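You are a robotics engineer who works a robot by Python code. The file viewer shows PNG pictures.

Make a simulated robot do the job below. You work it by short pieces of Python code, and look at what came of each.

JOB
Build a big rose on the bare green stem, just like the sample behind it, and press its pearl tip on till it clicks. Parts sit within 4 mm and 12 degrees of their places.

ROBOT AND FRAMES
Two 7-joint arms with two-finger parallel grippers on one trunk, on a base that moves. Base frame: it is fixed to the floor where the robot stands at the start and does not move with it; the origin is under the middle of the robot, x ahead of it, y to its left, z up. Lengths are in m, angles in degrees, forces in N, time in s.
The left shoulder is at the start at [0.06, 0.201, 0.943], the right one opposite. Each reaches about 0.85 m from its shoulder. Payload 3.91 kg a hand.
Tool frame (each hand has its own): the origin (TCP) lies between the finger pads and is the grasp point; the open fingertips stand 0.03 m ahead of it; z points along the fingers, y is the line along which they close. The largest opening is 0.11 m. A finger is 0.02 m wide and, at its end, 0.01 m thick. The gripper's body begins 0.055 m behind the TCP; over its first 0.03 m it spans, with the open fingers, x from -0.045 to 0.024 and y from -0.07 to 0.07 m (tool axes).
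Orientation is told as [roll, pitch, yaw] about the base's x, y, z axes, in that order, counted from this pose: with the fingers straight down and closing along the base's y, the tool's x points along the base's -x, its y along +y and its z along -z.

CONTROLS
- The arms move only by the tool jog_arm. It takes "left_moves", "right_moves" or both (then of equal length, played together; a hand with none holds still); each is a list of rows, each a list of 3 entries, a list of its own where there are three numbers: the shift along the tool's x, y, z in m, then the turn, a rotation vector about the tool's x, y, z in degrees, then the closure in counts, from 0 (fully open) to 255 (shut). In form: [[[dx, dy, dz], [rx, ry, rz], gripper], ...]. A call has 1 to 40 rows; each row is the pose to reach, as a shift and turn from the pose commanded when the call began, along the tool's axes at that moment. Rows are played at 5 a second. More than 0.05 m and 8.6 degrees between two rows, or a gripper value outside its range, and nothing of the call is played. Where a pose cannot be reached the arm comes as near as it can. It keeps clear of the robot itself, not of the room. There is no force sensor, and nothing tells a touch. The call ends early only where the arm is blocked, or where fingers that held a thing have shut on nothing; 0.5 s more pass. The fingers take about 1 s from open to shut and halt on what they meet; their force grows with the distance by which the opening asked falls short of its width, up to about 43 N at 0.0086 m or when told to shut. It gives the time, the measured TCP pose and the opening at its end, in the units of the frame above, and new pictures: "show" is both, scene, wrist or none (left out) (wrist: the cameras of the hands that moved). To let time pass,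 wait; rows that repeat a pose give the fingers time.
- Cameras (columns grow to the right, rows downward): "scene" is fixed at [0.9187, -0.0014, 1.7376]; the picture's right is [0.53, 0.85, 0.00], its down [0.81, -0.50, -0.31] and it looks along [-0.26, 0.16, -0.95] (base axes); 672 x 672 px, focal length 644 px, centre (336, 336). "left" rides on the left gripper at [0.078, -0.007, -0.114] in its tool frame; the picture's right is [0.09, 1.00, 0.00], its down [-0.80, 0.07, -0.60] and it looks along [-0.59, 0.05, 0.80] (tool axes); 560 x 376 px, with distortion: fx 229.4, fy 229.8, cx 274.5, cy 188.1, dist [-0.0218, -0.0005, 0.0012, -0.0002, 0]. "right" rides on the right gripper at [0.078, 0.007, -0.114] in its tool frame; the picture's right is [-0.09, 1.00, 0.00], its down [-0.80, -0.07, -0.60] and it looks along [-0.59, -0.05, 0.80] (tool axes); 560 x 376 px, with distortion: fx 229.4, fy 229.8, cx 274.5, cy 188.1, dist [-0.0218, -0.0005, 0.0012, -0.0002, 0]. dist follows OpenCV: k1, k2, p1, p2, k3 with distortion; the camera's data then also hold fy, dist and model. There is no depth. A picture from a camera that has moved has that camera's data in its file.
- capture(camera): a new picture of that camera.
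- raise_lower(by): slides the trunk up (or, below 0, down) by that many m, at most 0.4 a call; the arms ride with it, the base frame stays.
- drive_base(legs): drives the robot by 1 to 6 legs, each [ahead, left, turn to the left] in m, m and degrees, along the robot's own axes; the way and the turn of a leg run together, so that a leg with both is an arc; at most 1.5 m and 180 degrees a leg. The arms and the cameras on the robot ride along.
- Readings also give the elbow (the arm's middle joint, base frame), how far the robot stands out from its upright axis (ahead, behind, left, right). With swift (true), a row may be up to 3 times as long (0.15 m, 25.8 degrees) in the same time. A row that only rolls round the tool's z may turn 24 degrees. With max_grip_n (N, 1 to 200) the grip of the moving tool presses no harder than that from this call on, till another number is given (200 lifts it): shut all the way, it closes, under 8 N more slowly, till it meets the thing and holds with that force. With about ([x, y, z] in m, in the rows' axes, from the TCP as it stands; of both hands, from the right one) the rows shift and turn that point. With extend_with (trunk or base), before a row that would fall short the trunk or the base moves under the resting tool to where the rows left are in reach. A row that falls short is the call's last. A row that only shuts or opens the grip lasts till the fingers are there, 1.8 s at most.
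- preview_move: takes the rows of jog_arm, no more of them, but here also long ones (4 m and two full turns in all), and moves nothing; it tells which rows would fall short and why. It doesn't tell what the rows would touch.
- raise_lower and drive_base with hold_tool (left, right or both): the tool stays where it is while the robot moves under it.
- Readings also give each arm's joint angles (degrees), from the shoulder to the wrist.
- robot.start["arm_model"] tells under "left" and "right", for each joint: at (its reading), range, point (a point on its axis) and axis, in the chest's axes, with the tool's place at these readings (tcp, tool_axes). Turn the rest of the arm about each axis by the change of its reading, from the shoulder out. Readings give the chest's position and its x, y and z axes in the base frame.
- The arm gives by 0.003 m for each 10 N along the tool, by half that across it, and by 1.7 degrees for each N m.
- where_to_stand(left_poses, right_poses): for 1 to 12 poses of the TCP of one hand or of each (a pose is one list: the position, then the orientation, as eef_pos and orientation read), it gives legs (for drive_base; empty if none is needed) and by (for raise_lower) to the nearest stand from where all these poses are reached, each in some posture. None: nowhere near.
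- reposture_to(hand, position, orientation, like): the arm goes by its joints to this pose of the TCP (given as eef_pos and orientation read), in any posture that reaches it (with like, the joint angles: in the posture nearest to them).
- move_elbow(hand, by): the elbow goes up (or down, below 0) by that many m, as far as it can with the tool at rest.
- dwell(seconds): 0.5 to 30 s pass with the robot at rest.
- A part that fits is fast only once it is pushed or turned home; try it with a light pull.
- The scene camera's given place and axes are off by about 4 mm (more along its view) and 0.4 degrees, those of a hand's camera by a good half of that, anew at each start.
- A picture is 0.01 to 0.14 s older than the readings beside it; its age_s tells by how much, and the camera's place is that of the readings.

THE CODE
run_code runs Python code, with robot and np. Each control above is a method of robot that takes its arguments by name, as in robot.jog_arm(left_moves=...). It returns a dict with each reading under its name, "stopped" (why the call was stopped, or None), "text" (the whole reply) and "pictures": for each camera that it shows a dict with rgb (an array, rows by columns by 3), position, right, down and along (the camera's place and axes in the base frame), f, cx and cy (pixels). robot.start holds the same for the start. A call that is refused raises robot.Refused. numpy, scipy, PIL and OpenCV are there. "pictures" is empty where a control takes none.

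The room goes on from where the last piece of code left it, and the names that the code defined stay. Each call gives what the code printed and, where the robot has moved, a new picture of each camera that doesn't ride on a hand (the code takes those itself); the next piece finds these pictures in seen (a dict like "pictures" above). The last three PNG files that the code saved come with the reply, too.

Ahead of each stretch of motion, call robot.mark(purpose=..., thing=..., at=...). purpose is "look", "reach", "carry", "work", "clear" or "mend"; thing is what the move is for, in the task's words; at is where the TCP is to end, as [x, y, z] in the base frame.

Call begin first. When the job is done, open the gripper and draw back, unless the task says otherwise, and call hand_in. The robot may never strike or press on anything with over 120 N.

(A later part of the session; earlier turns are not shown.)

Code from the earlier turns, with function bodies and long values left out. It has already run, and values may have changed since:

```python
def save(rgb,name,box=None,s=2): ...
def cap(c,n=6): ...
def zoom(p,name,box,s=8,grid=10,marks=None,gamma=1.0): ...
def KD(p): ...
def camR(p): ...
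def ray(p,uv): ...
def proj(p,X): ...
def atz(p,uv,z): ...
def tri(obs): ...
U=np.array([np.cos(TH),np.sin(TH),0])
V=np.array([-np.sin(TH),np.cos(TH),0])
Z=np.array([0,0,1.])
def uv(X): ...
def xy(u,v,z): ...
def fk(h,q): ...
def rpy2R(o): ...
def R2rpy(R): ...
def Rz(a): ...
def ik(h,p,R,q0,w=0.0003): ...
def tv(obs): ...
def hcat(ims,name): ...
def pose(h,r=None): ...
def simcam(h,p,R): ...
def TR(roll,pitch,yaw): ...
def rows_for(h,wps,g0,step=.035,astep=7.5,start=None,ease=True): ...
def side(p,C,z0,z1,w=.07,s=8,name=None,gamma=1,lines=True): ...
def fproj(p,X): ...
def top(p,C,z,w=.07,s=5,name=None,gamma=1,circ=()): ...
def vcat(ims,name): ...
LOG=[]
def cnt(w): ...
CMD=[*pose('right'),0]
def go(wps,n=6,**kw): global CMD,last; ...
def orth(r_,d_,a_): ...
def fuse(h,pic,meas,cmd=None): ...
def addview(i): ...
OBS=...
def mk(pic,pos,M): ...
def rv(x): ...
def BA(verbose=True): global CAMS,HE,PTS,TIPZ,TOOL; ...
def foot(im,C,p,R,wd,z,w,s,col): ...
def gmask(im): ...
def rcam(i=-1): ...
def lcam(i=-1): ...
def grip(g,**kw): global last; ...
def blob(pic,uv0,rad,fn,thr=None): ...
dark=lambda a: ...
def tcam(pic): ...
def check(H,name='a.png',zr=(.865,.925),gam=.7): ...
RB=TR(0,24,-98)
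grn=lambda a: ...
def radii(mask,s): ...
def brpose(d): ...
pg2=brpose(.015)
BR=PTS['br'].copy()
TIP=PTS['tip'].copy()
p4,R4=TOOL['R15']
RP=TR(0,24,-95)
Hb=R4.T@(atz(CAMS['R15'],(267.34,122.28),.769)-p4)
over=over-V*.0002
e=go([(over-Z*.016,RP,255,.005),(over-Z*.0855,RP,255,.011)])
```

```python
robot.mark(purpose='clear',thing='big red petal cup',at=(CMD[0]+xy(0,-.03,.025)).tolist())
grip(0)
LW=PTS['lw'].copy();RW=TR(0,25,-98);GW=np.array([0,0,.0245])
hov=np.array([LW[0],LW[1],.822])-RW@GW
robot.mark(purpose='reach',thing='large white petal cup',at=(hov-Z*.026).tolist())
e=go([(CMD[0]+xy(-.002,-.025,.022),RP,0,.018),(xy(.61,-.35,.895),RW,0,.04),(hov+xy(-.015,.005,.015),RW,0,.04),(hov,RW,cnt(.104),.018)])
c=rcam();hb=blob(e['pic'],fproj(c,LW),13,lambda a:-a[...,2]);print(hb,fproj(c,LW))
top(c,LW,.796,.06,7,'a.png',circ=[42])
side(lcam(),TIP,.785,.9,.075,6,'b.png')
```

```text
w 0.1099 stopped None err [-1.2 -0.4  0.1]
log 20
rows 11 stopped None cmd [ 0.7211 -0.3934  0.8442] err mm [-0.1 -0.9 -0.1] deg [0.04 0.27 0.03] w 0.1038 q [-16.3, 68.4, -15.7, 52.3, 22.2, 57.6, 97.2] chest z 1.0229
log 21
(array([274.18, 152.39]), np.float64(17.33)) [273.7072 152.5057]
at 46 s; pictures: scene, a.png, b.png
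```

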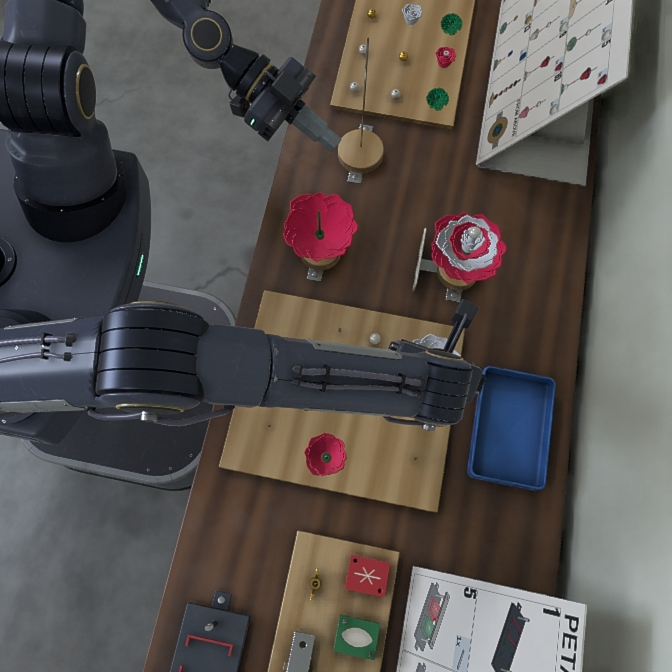

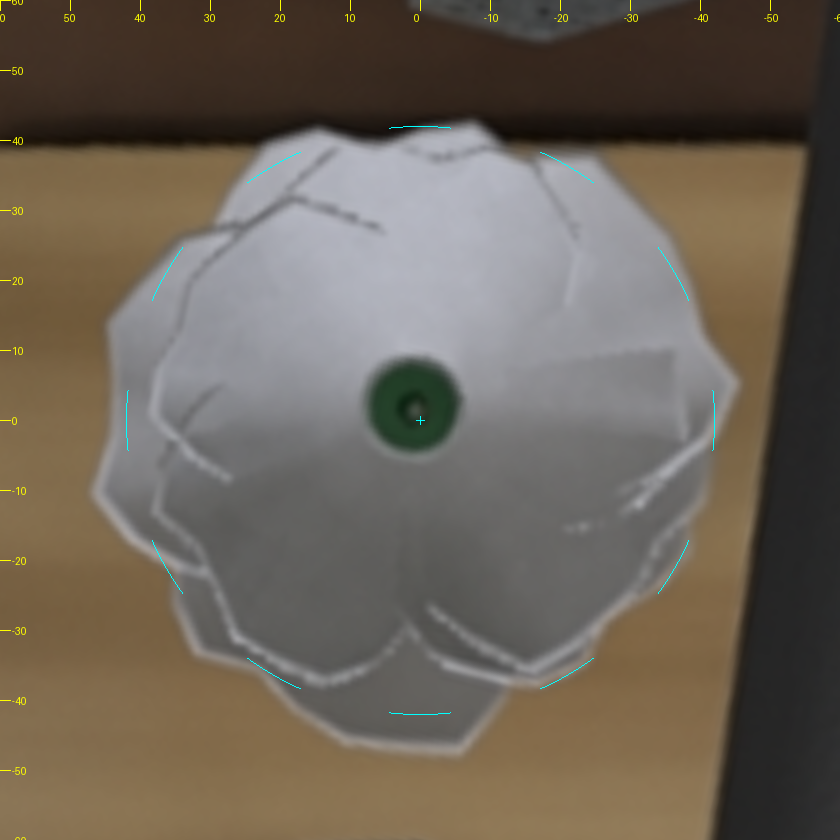

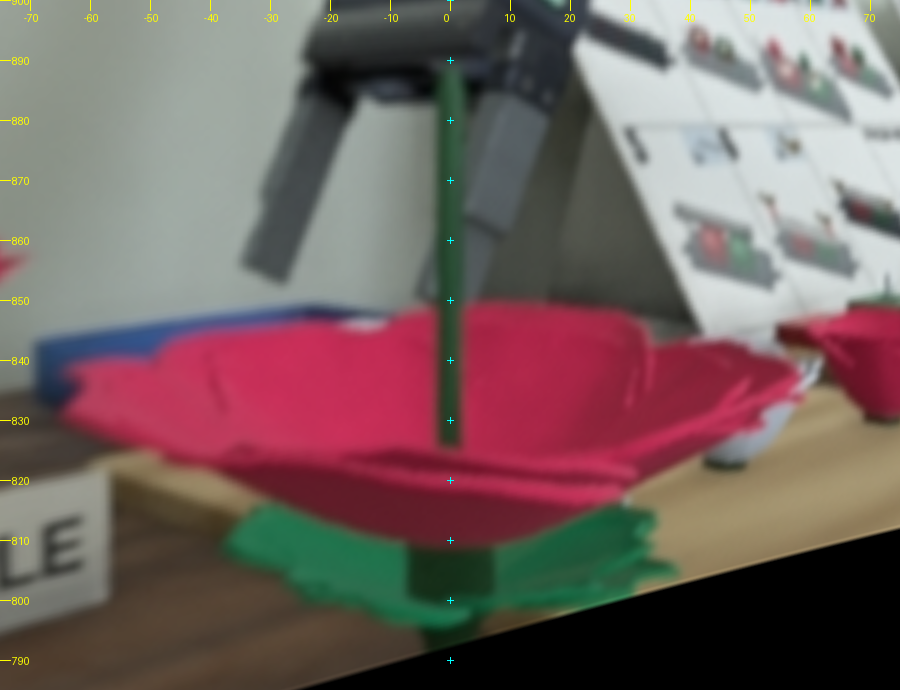

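```python
addview(21);OBS['lw']['R21']=tuple(hb[0]);BA(False);LW=PTS['lw'].copy();print(uv(LW))
pg=np.array([LW[0],LW[1],.7945])-RW@GW
e=go([(pg,RW,cnt(.10),.01)],n=3)
grip(255,max_grip_n=12)
c=rcam();nb=lambda a:-a[...,2]
for i in (-2,-1): print(blob(LOG[i]['pic'],fproj(c,LW),14,nb),fproj(rcam(i),LW))
hcat([top(rcam(i),LW,.796,.06,6,circ=[42]) for i in(-2,-1)],'a.png')
```

```text
[ 0.7228 -0.3832  0.7676]
rows 3 stopped None cmd [ 0.7213 -0.3934  0.8167] err mm [-0.7  0.1  1.3] deg [0.04 0.27 0.13] w 0.1011 q [-15.2, 71.2, -15.2, 51.8, 22.5, 55.5, 96.0] chest z 1.0229
log 22
w 0.0819 stopped None err [-0.7  0.2  1.5]
log 23
(array([271.91, 154.08]), np.float64(19.8)) [271.7245 154.491 ]
(array([270.94, 154.43]), np.float64(19.06)) [272.1109 154.8802]
at 49 s; pictures: scene, a.png
```

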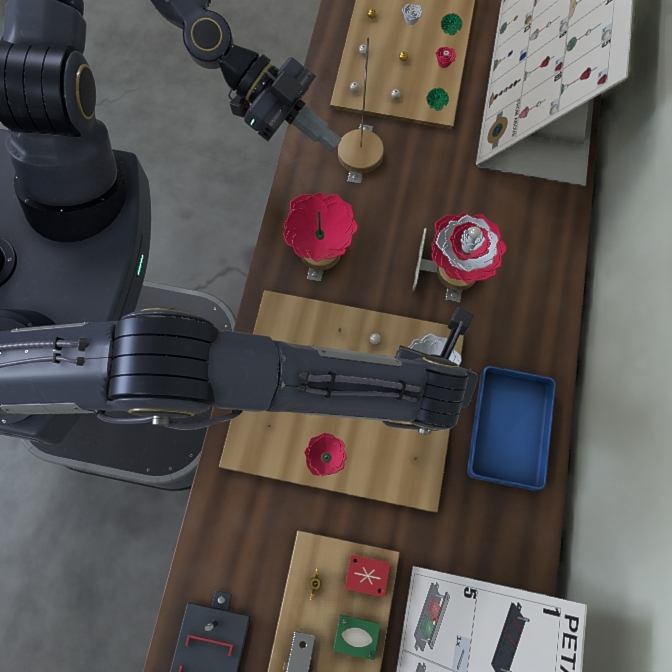

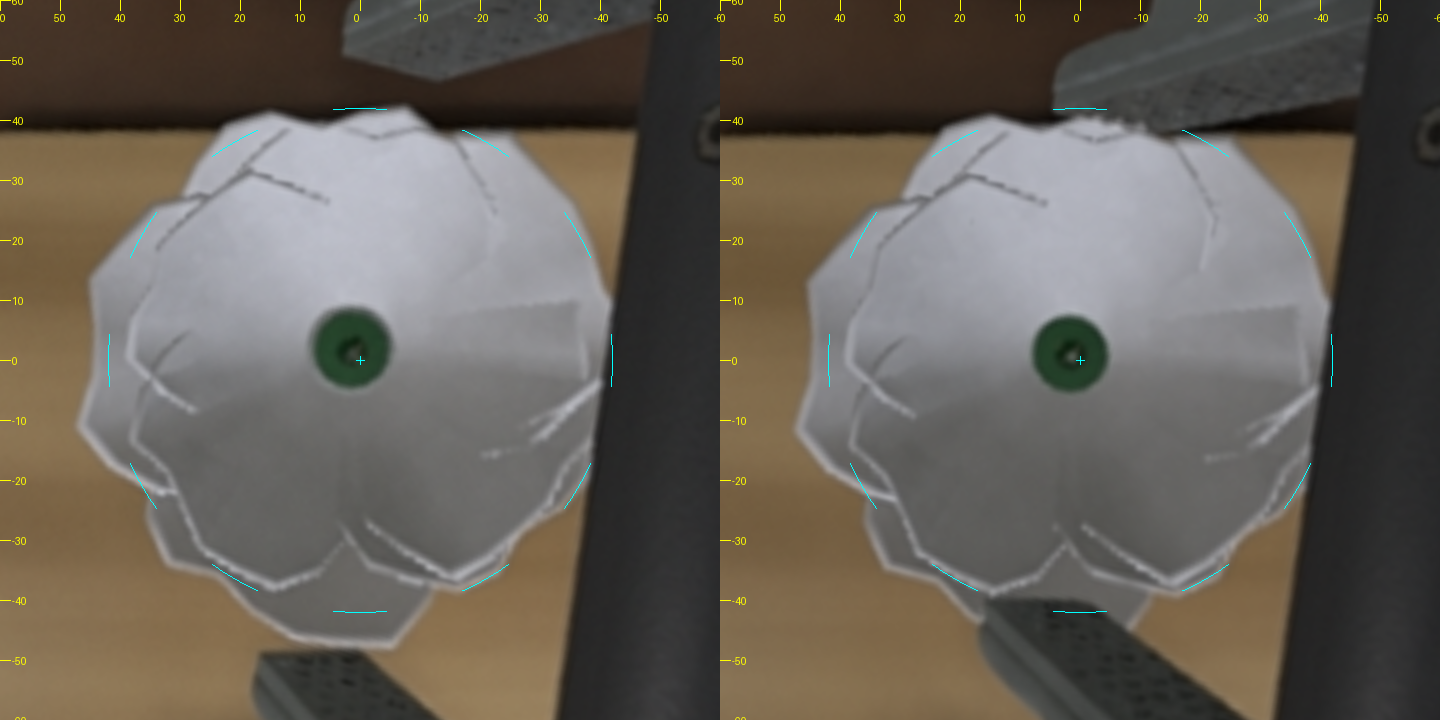

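```python
addview(22);OBS['lw']['R22']=(271.91,154.08);BA(False);TIP=PTS['tip'].copy();print(uv(TIP))
p4,R4=TOOL['R22'];Hw=R4.T@(atz(CAMS['R22'],(270.94,154.43),.769)-p4);print(Hw)
over=np.array([TIP[0],TIP[1],.901])-RW@Hw+xy(.0005,.0003,0)
robot.mark(purpose='carry',thing='large white petal cup',at=(over-Z*.077).tolist())
e=go([(pg+Z*.028,RW,255,.009),(pg+xy(-.06,.03,.10),RW,255,.028),(over+xy(.03,-.025,.009),RW,255,.035),(over,RW,255,.014)])
print(blob(e['pic'],(271,154),14,nb))
check(Hw)
```

```text
[ 0.512  -0.2147  0.8867]
[-0.0107 -0.0002  0.0486]
rows 15 stopped None cmd [ 0.5112 -0.2251  0.9495] err mm [-0.9 -0.5  0.9] deg [-0.02 -0.18  0.12] w 0.0819 q [-50.3, 47.9, -17.4, 87.8, 21.6, 41.6, 121.1] chest z 1.0237
log 24
(array([270.89, 154.47]), np.float64(19.0))
hub-tip mm [-0.3  0.2 14.7]
at 52 s; pictures: scene, a.png
```

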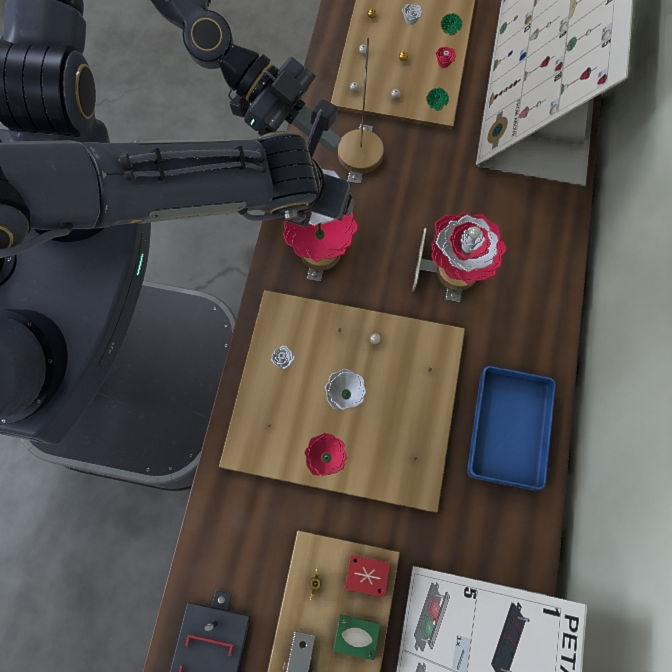

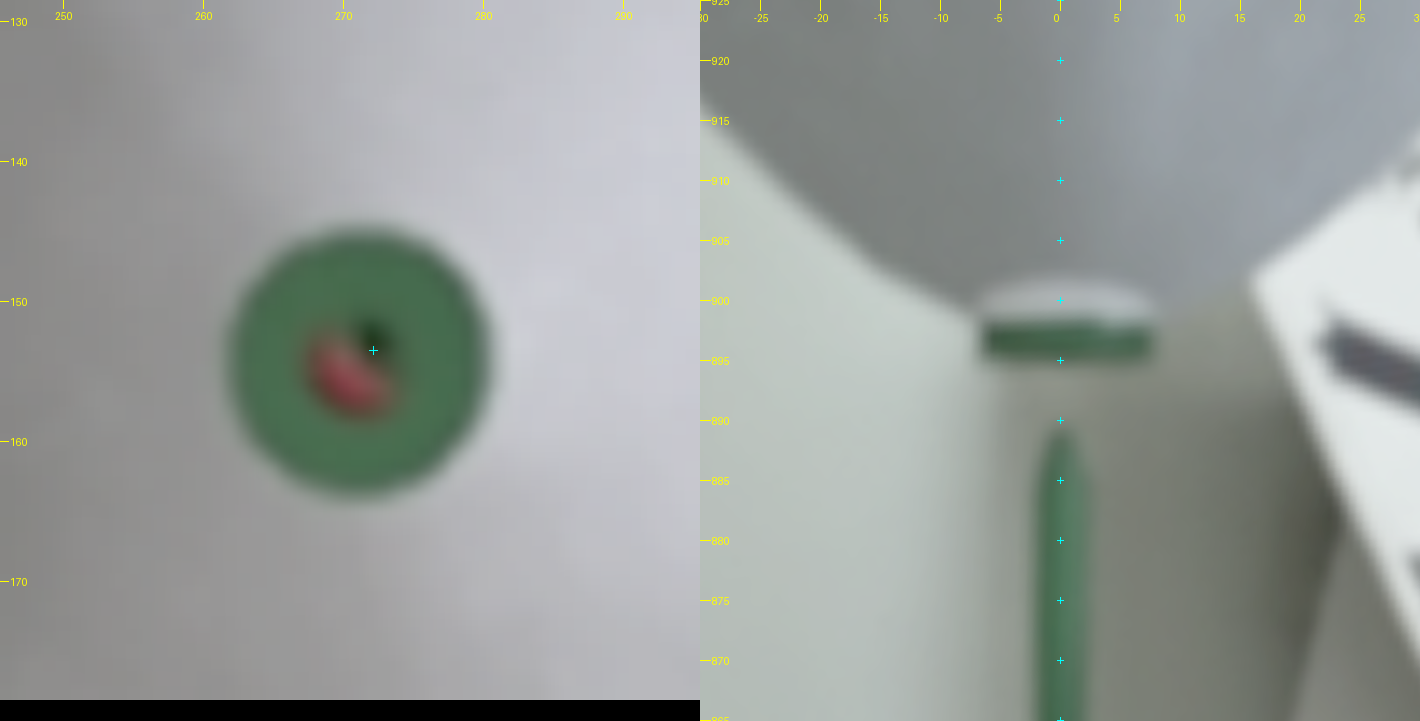

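```python
over=over+xy(.0004,.0004,0)
e=go([(over-Z*.005,RW,255,.005),(over-Z*.016,RW,255,.005),(over-Z*.0775,RW,255,.011)])
hcat([zoom(e['pic'],None,(190,70,360,215),4),side(lcam(),TIP,.785,.9,.075,6)],'a.png')
```

```text
rows 9 stopped None cmd [ 0.5116 -0.2247  0.872 ] err mm [-0.4 -0.6  1.1] deg [-0.02 -0.18  0.12] w 0.0819 q [-45.4, 55.2, -13.4, 90.7, 24.6, 31.2, 115.1] chest z 1.0238
log 25
at 54 s; pictures: scene, a.png
```

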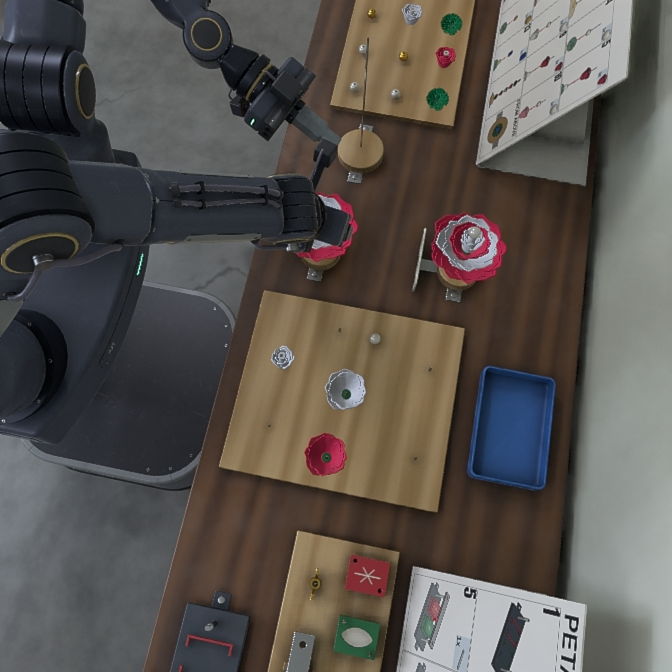

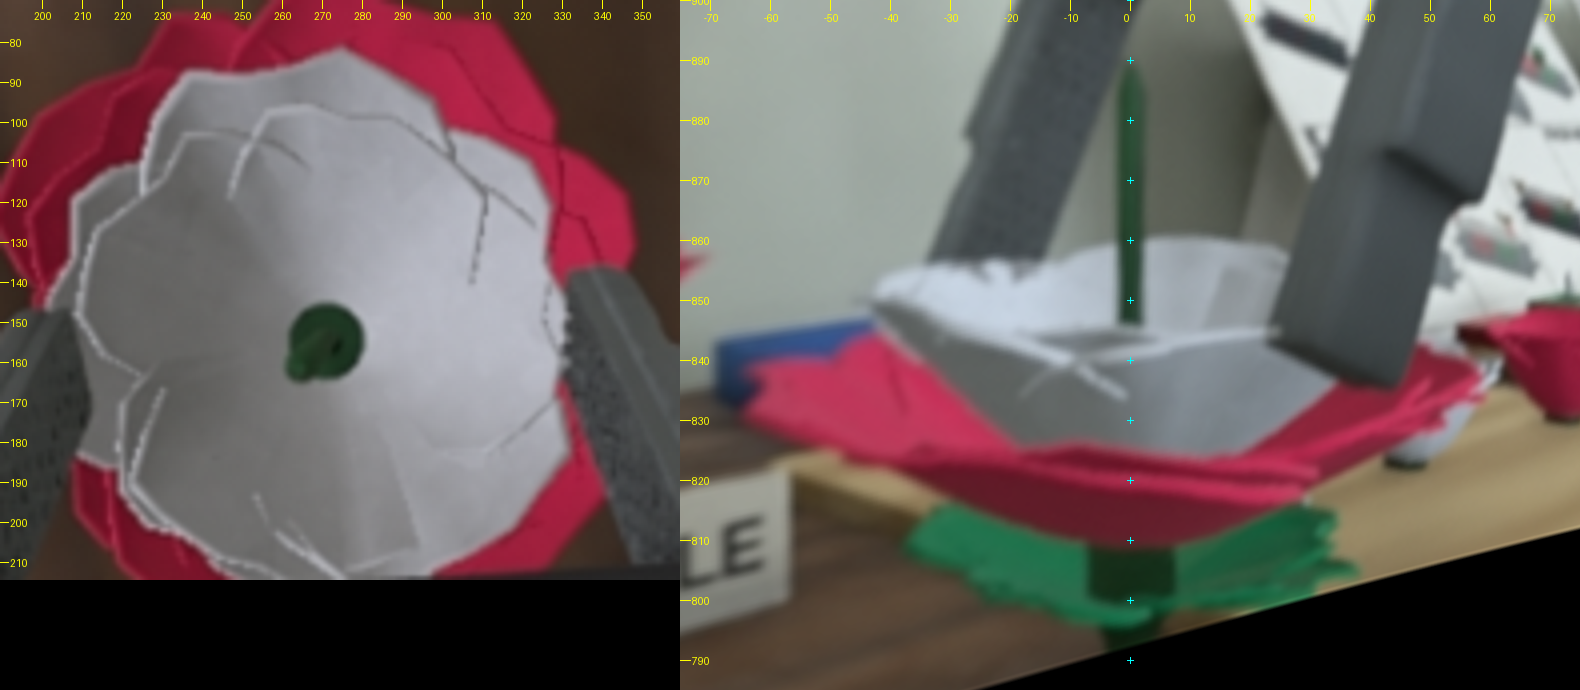

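```python
robot.mark(purpose='clear',thing='large white petal cup',at=(CMD[0]+xy(-.003,-.022,.025)).tolist())
grip(cnt(.098))
SR=PTS['sr'].copy()
hov=np.array([SR[0],SR[1],.824])-RW@GW
robot.mark(purpose='reach',thing='small red petal cup',at=(hov-Z*.027).tolist())
e=go([(CMD[0]+xy(-.003,-.022,.025),RW,cnt(.098),.018),(xy(.54,-.37,.90),RW,cnt(.088),.04),(hov+xy(-.005,.018,.014),RW,cnt(.08),.04),(hov,RW,cnt(.078),.018)])
c=rcam();hb=blob(e['pic'],fproj(c,SR),13,grn);print(hb,fproj(c,SR))
top(c,SR,.797,.05,7,'a.png',circ=[29])
hcat([side(lcam(),TIP,.785,.9,.07,5),side(lcam(),PTS['samppearl'],.785,.9,.07,5)],'b.png')
```

```text
w 0.0978 stopped None err [-0.4 -0.2  1.3]
log 26
rows 12 stopped None cmd [ 0.5924 -0.5592  0.8462] err mm [-1.8 -1.2  0.9] deg [0.11 0.08 0.14] w 0.0799 q [-2.1, 42.7, -13.2, 92.8, 20.5, 44.2, 75.6] chest z 1.023
log 27
(array([273.52, 152.62]), np.float64(16.49)) [273.5054 152.4349]
at 58 s; pictures: scene, a.png, b.png
```

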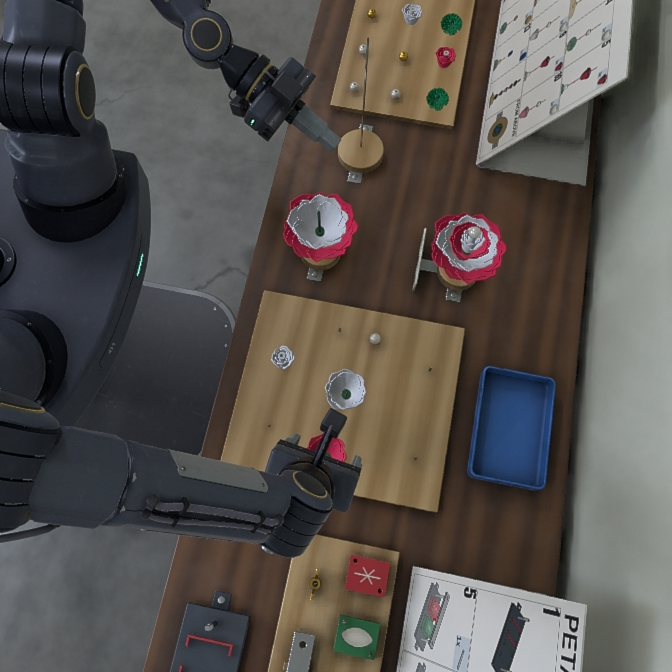

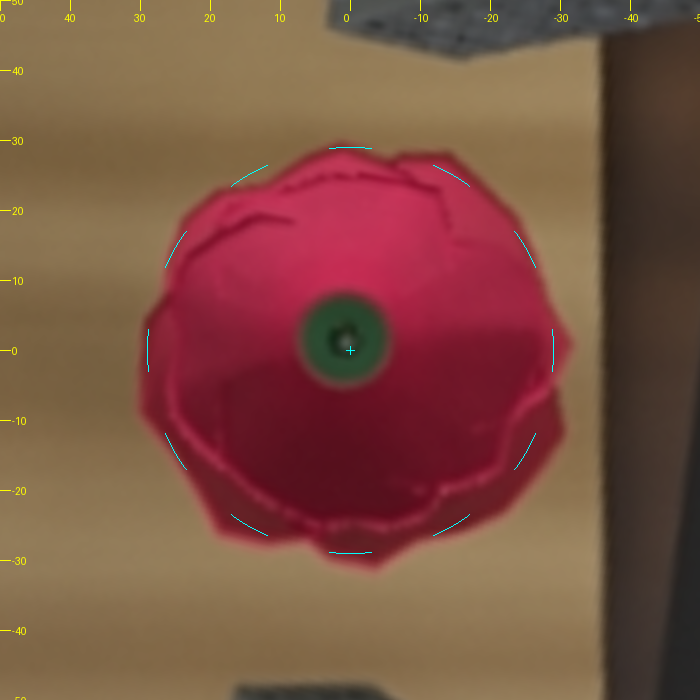

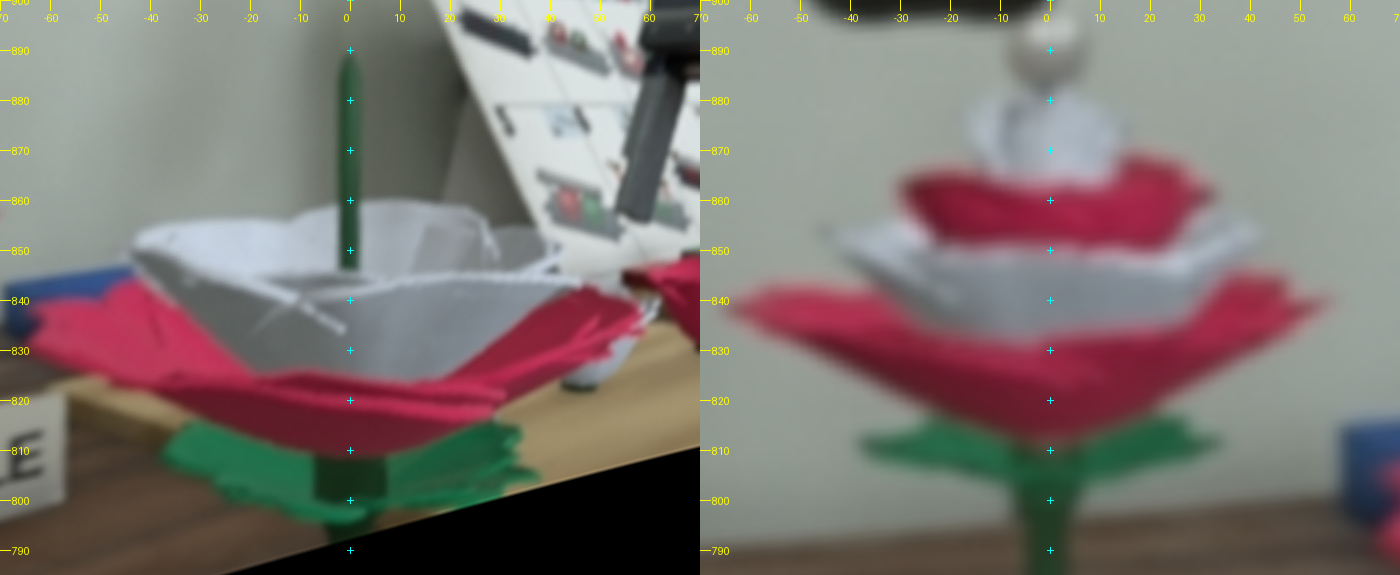

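```python
addview(27);OBS['sr']['R27']=tuple(hb[0]);BA(False);SR=PTS['sr'].copy();print(uv(SR))
pg=np.array([SR[0],SR[1],.7968])-RW@GW+U*.0004
e=go([(pg,RW,cnt(.074),.01)],n=3)
grip(255,max_grip_n=12)
c=rcam()
hs=[blob(LOG[i]['pic'],fproj(c,SR),14,grn)[0] for i in (-2,-1)];print(hs,fproj(c,SR))
hcat([top(rcam(i),SR,.797,.05,7,circ=[29]) for i in(-2,-1)],'a.png')
```

```text
[ 0.5938 -0.549   0.7689]
rows 3 stopped None cmd [ 0.5928 -0.5593  0.819 ] err mm [-0.6  0.3  0.4] deg [0.  0.  0.1] w 0.0736 q [-0.2, 46.1, -12.2, 92.6, 21.5, 41.2, 73.4] chest z 1.023
log 28
w 0.0542 stopped None err [-0.3  0.4  0.8]
log 29
[array([271.47, 153.69]), array([270.79, 153.01])] [270.4129 154.817 ]
at 62 s; pictures: scene, a.png
```

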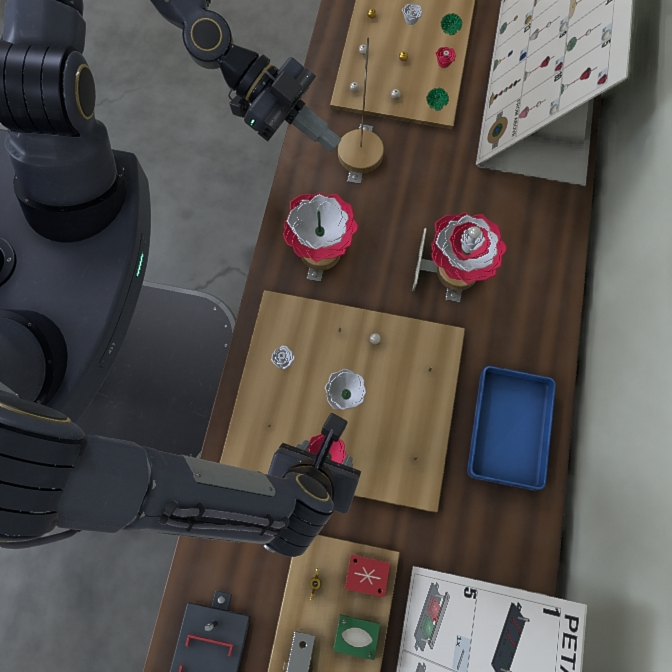

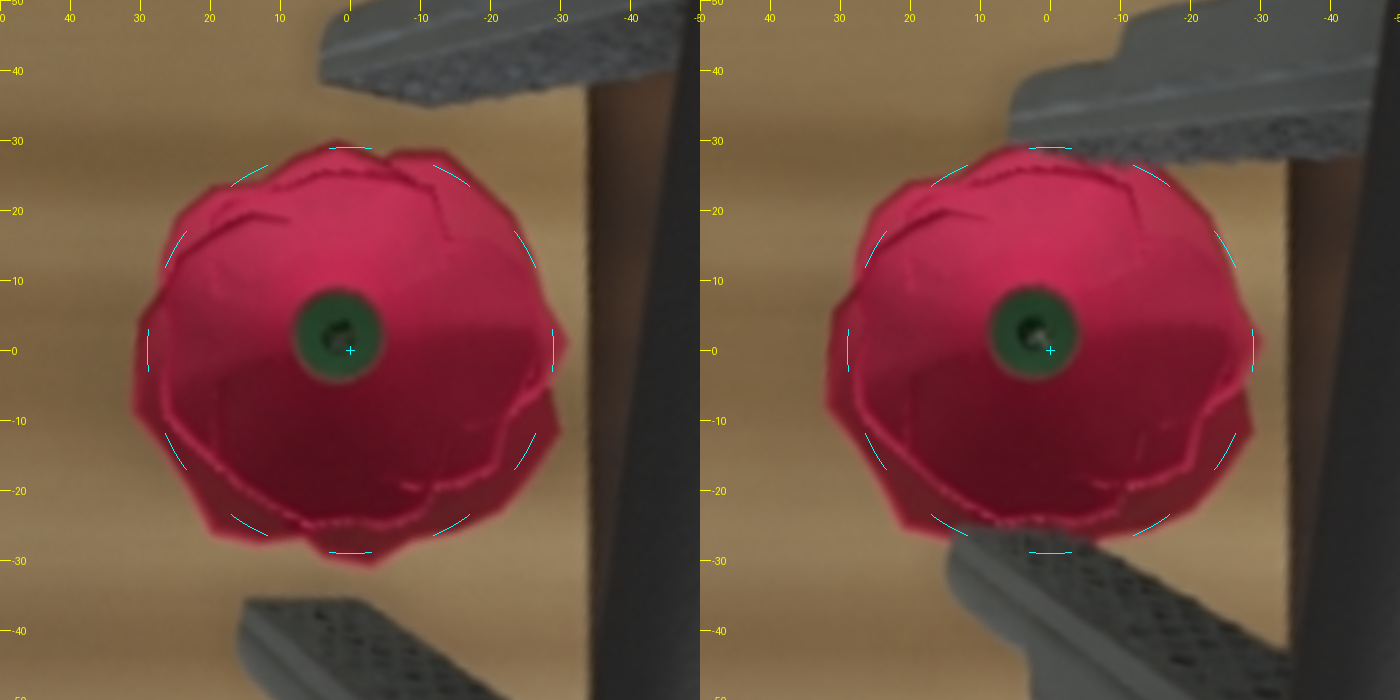

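```python
addview(28);OBS['sr']['R28']=tuple(hs[0]);BA(False);TIP=PTS['tip'].copy();print(uv(TIP))
p4,R4=TOOL['R28'];Hs=R4.T@(atz(CAMS['R28'],hs[1],.769)-p4);print(Hs)
over=np.array([TIP[0],TIP[1],.901])-RW@Hs+xy(.0008,.0006,0)
robot.mark(purpose='carry',thing='small red petal cup',at=(over-Z*.070).tolist())
e=go([(pg+Z*.028,RW,255,.009),(pg+xy(-.02,.07,.095),RW,255,.028),(over+xy(.01,-.04,.009),RW,255,.035),(over,RW,255,.014)])
print(blob(e['pic'],(271,154),14,grn))
check(Hs)
```

```text
[ 0.5121 -0.2147  0.8867]
[-0.0106 -0.0003  0.0507]
rows 17 stopped None cmd [ 0.5115 -0.2258  0.9515] err mm [ 0.4 -0.5  0.6] deg [0.14 0.26 0.23] w 0.0542 q [-48.3, 47.5, -14.7, 87.5, 19.0, 41.7, 122.8] chest z 1.0226
log 30
(array([270.54, 153.77]), np.float64(18.7))
hub-tip mm [ 1.   0.8 14.3]
at 66 s; pictures: scene, a.png
```

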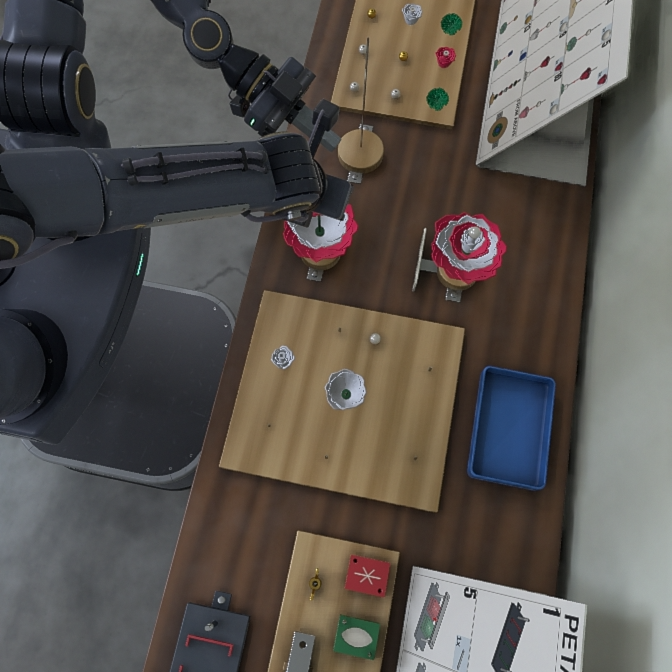

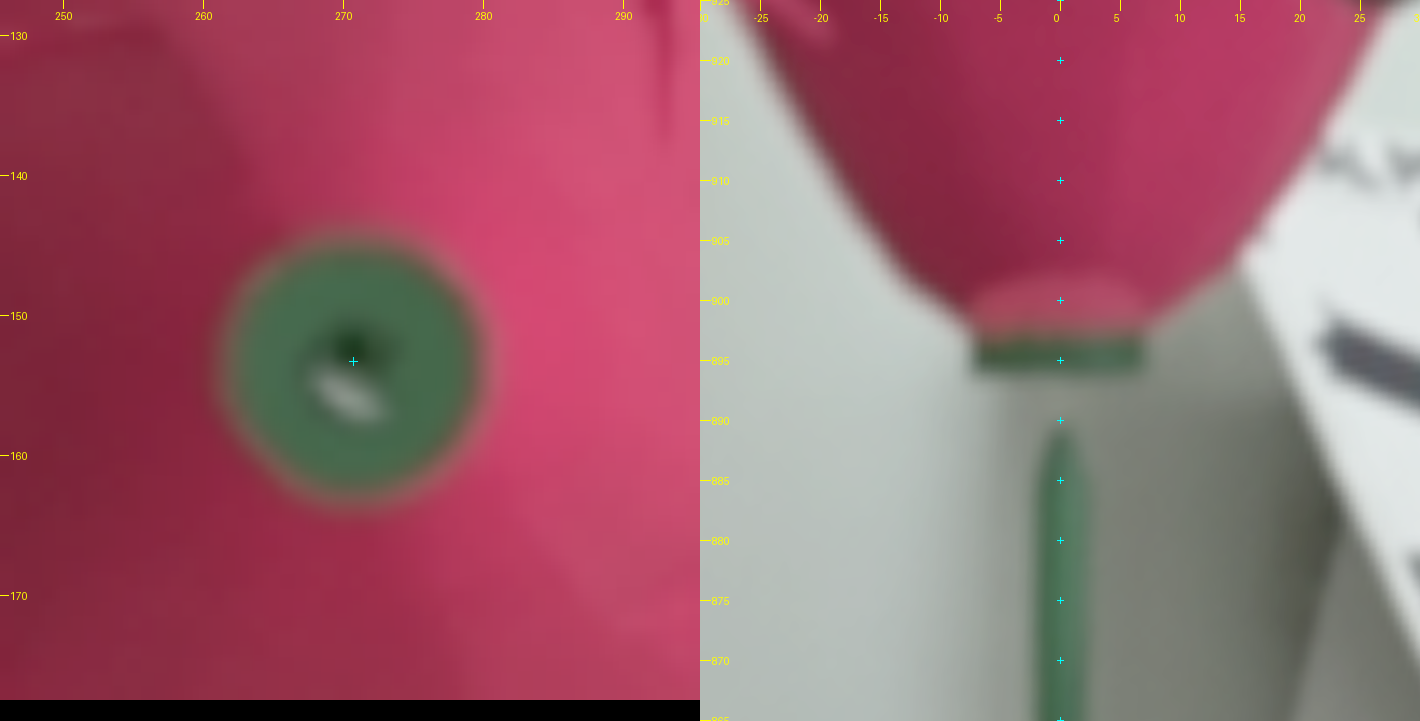

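```python
over=over+xy(-.0002,.0002,0)
e=go([(over-Z*.016,RW,255,.005),(over-Z*.0693,RW,255,.011)])
hcat([zoom(e['pic'],None,(190,70,360,215),4),side(lcam(),TIP,.785,.9,.075,6)],'a.png')
```

```text
rows 9 stopped None cmd [ 0.5113 -0.2256  0.8822] err mm [-0.5  0.2  2.1] deg [0.11 0.08 0.14] w 0.0542 q [-44.5, 53.8, -11.7, 90.5, 21.4, 32.2, 117.9] chest z 1.0228
log 31
at 68 s; pictures: scene, a.png
```

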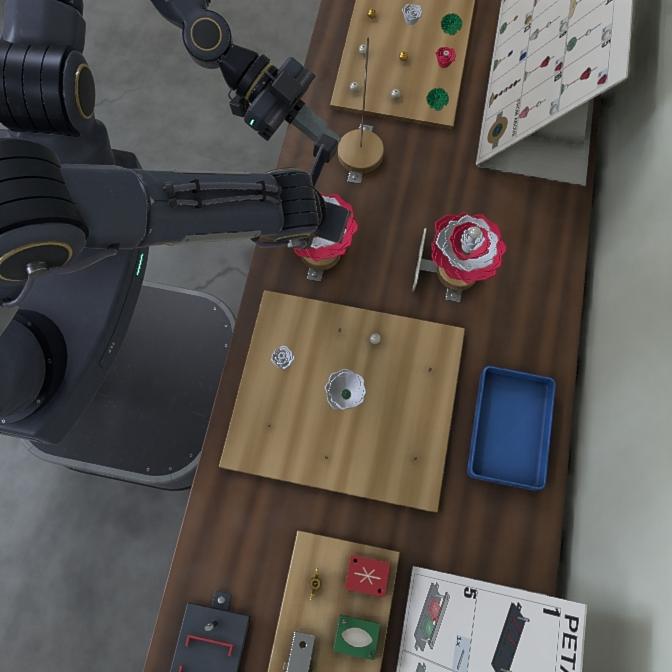

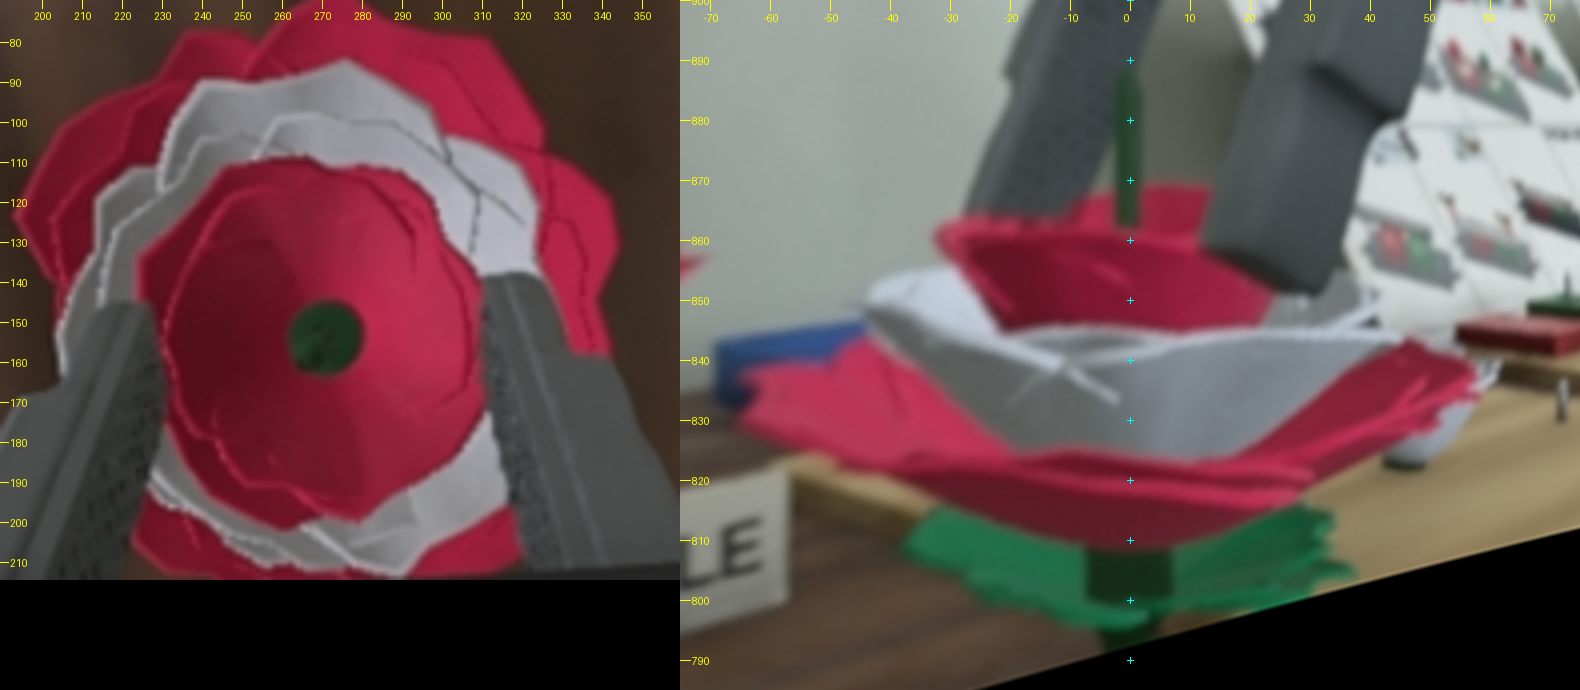

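```python
robot.mark(purpose='clear',thing='small red petal cup',at=(CMD[0]+xy(-.003,-.02,.025)).tolist())
grip(cnt(.068))
BUD=PTS['bud'].copy();print(uv(BUD));RU=TR(0,27,-98)
hov=np.array([BUD[0],BUD[1],.828])-RU@GW
robot.mark(purpose='reach',thing='white bud',at=(hov-Z*.028).tolist())
e=go([(CMD[0]+xy(-.003,-.020,.025),RW,cnt(.068),.018),(xy(.50,-.33,.895),RU,cnt(.06),.035),(hov+xy(0,.016,.012),RU,cnt(.054),.035),(hov,RU,cnt(.054),.018)])
c=rcam()
zoom(c,'a.png',(215,105,330,205),10,marks=fproj(c,np.array([BUD,BUD-Z*.03])))
hcat([side(lcam(),TIP,.785,.9,.07,5),side(lcam(),PTS['samppearl'],.785,.9,.07,5)],'b.png')
```

```text
w 0.0676 stopped None err [0.  0.3 1.6]
log 32
[ 0.4979 -0.4196  0.8054]
rows 8 stopped None cmd [ 0.4964 -0.4306  0.8498] err mm [-0.3  0.6  0.3] deg [-0.19  0.12  0.05] w 0.053 q [-13.6, 38.2, -4.5, 114.2, 21.2, 24.4, 88.8] chest z 1.0233
log 33
at 71 s; pictures: scene, a.png, b.png
```

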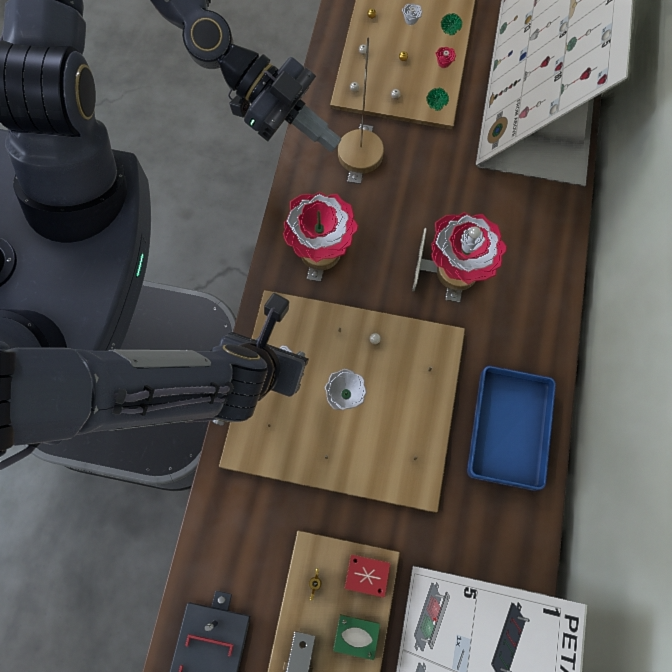

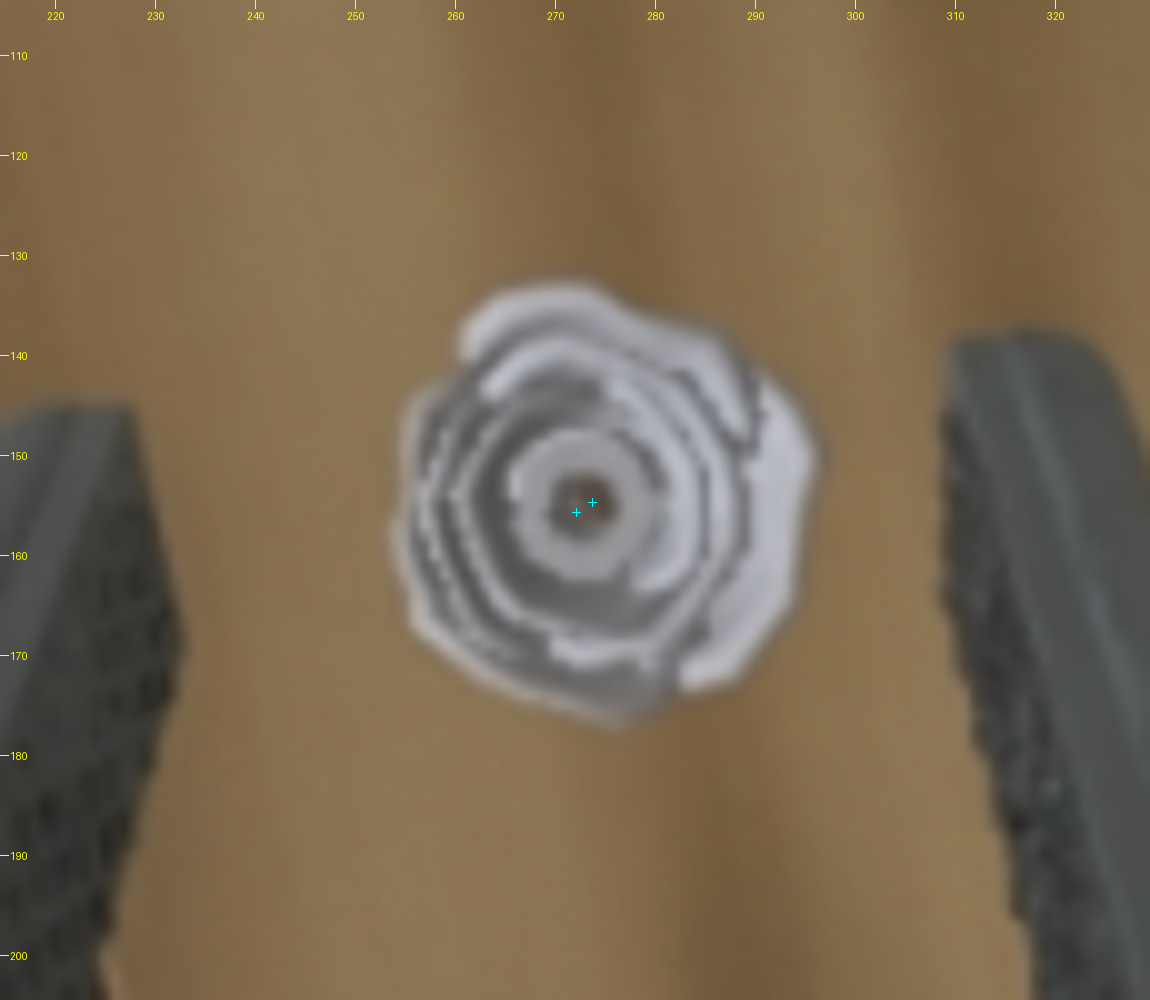

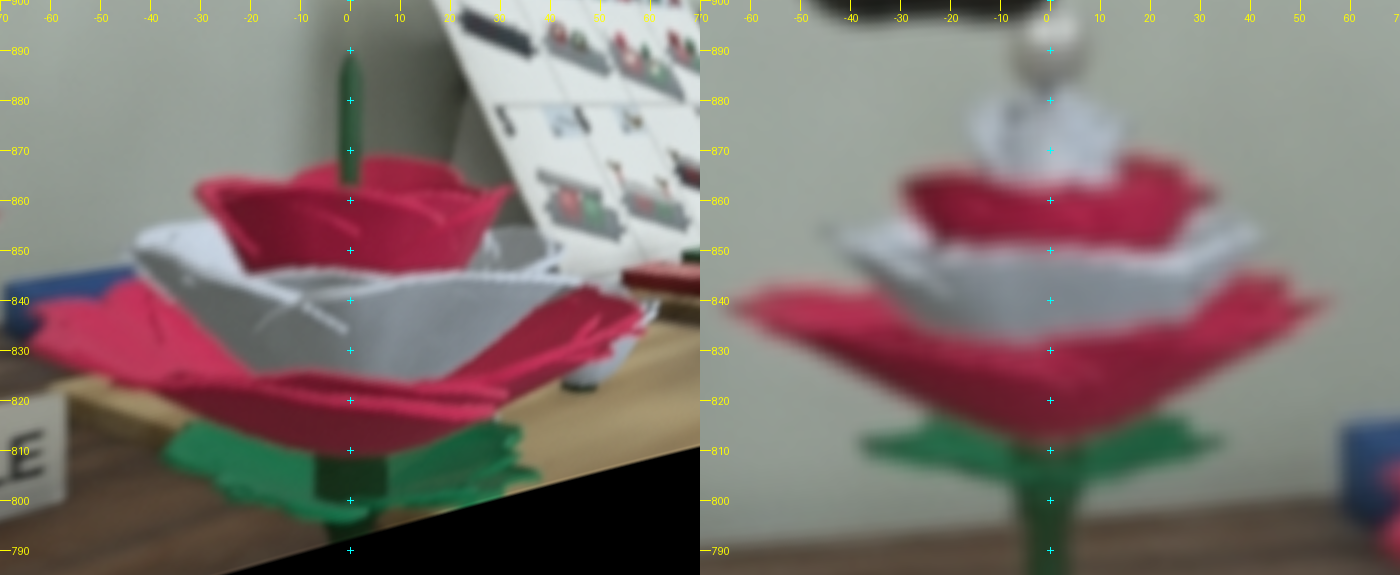

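```python
hb=blob(LOG[33]['pic'],(272.8,155),6,dark);print(hb)
addview(33);OBS['bud']['R33']=tuple(hb[0]);BA(False);BUD=PTS['bud'].copy();print(uv(BUD))
pg=np.array([BUD[0],BUD[1],.7995])-RU@GW+U*.0005
e=go([(pg,RU,cnt(.048),.01)],n=4)
grip(255,max_grip_n=10)
c=rcam()
hs=[blob(LOG[i]['pic'],fproj(c,BUD),7,dark)[0] for i in (-2,-1)];print(hs,fproj(c,BUD))
hcat([zoom(rcam(i),None,(230,115,310,195),9.5,marks=fproj(rcam(i),np.array([BUD,BUD-Z*.044]))) for i in(-2,-1)],'a.png')
```

```text
(array([272.76, 155.13]), np.float64(6.85))
[ 0.498  -0.4195  0.8052]
rows 3 stopped None cmd [ 0.497  -0.4305  0.8213] err mm [-1.8  0.9  0.7] deg [-0.25  0.4   0.18] w 0.0469 q [-10.5, 42.5, -2.6, 113.8, 22.2, 20.5, 85.8] chest z 1.0233
log 34
w 0.0314 stopped None err [-1.9  0.4  0.9]
log 35
[array([269.4 , 156.61]), array([268.38, 156.41])] [269.5076 156.8401]
at 74 s; pictures: scene, a.png
```

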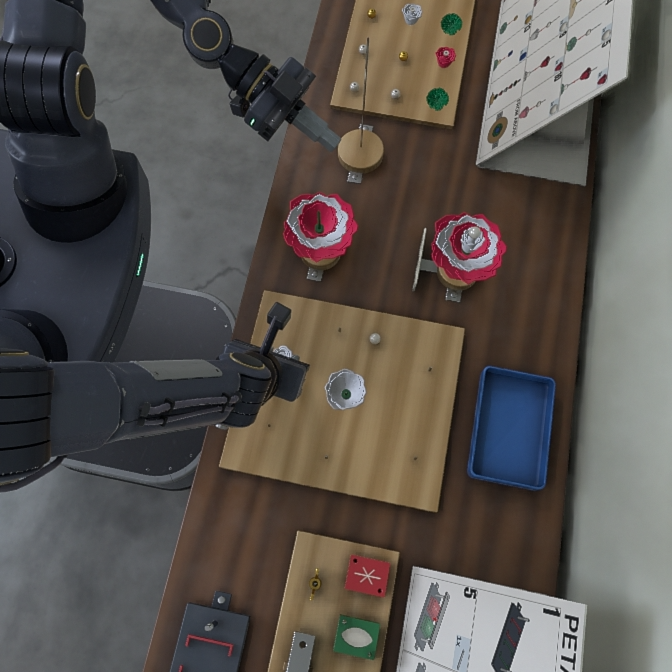

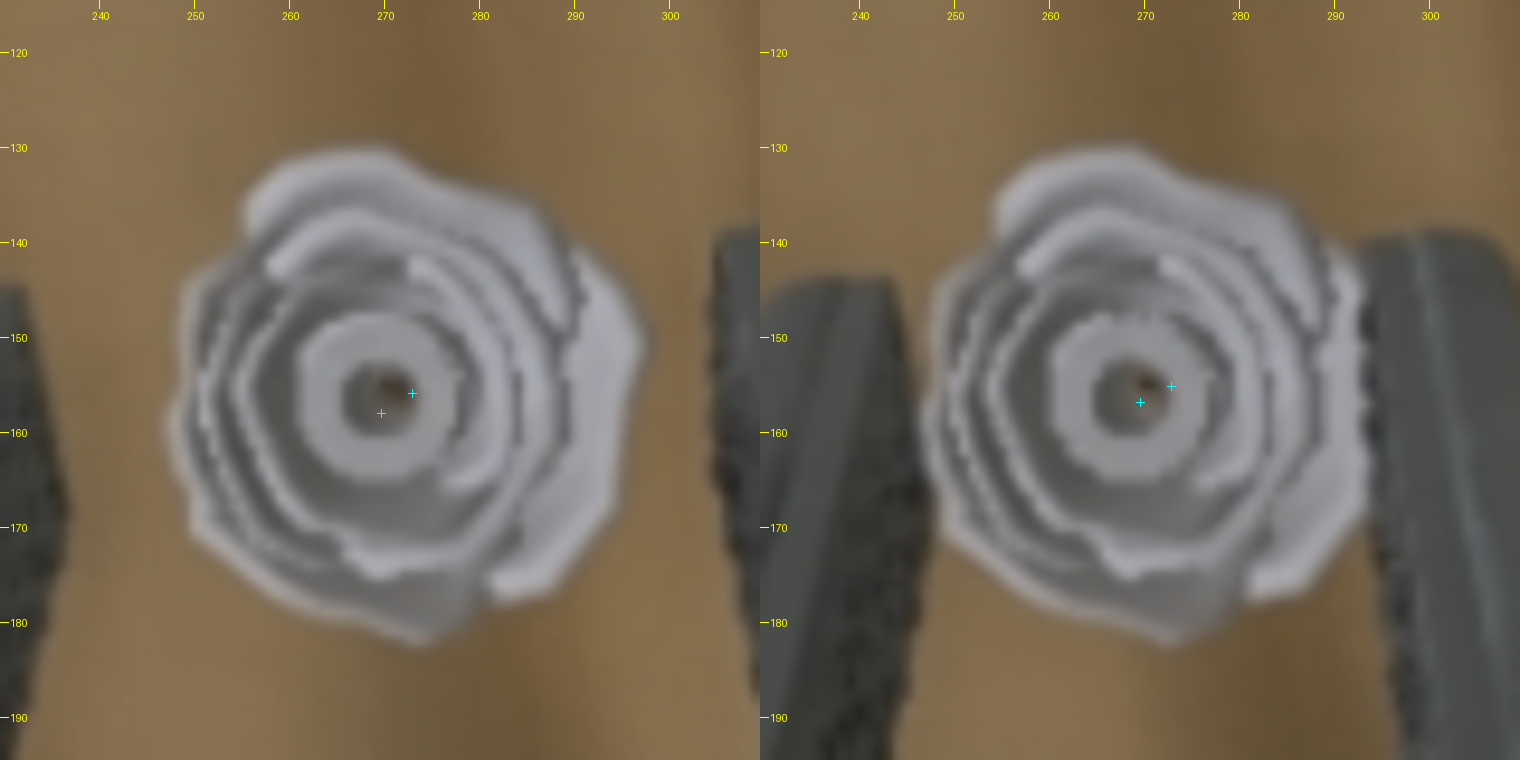

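```python
addview(34);OBS['bud']['R34']=tuple(hs[0]);BA(False);TIP=PTS['tip'].copy();BUD=PTS['bud'].copy();print(uv(TIP),uv(BUD))
p4,R4=TOOL['R34'];Xt=atz(CAMS['R34'],hs[1],BUD[2]);Ht=R4.T@(Xt-p4);Xt[2]=.769;Hu=R4.T@(Xt-p4);print(Ht,Hu)
over=np.array([TIP[0],TIP[1],.901])-RU@Hu+xy(.0007,.0006,0)
robot.mark(purpose='carry',thing='white bud',at=(over-Z*.062).tolist())
e=go([(pg+Z*.028,RU,255,.009),(pg+xy(.003,.035,.10),RU,255,.028),(over+xy(-.003,-.045,.008),RU,255,.03),(over,RU,255,.014)])
print(blob(e['pic'],hs[1],7,dark))
check(Hu,zr=(.88,.945))
```

```text
[ 0.5121 -0.2147  0.8868] [ 0.498  -0.4192  0.8048]
[ 0.0029 -0.0002  0.0202] [-0.0132 -0.0001  0.0522]
rows 14 stopped None cmd [ 0.5112 -0.2259  0.9535] err mm [-0.3  0.6 -0.5] deg [-0.06  0.28  0.04] w 0.0314 q [-45.9, 46.4, -11.5, 88.5, 17.9, 40.0, 123.0] chest z 1.0233
log 36
(array([268.54, 156.32]), np.float64(7.9))
hub-tip mm [ 0.4  1.  14.5]
at 77 s; pictures: scene, a.png
```

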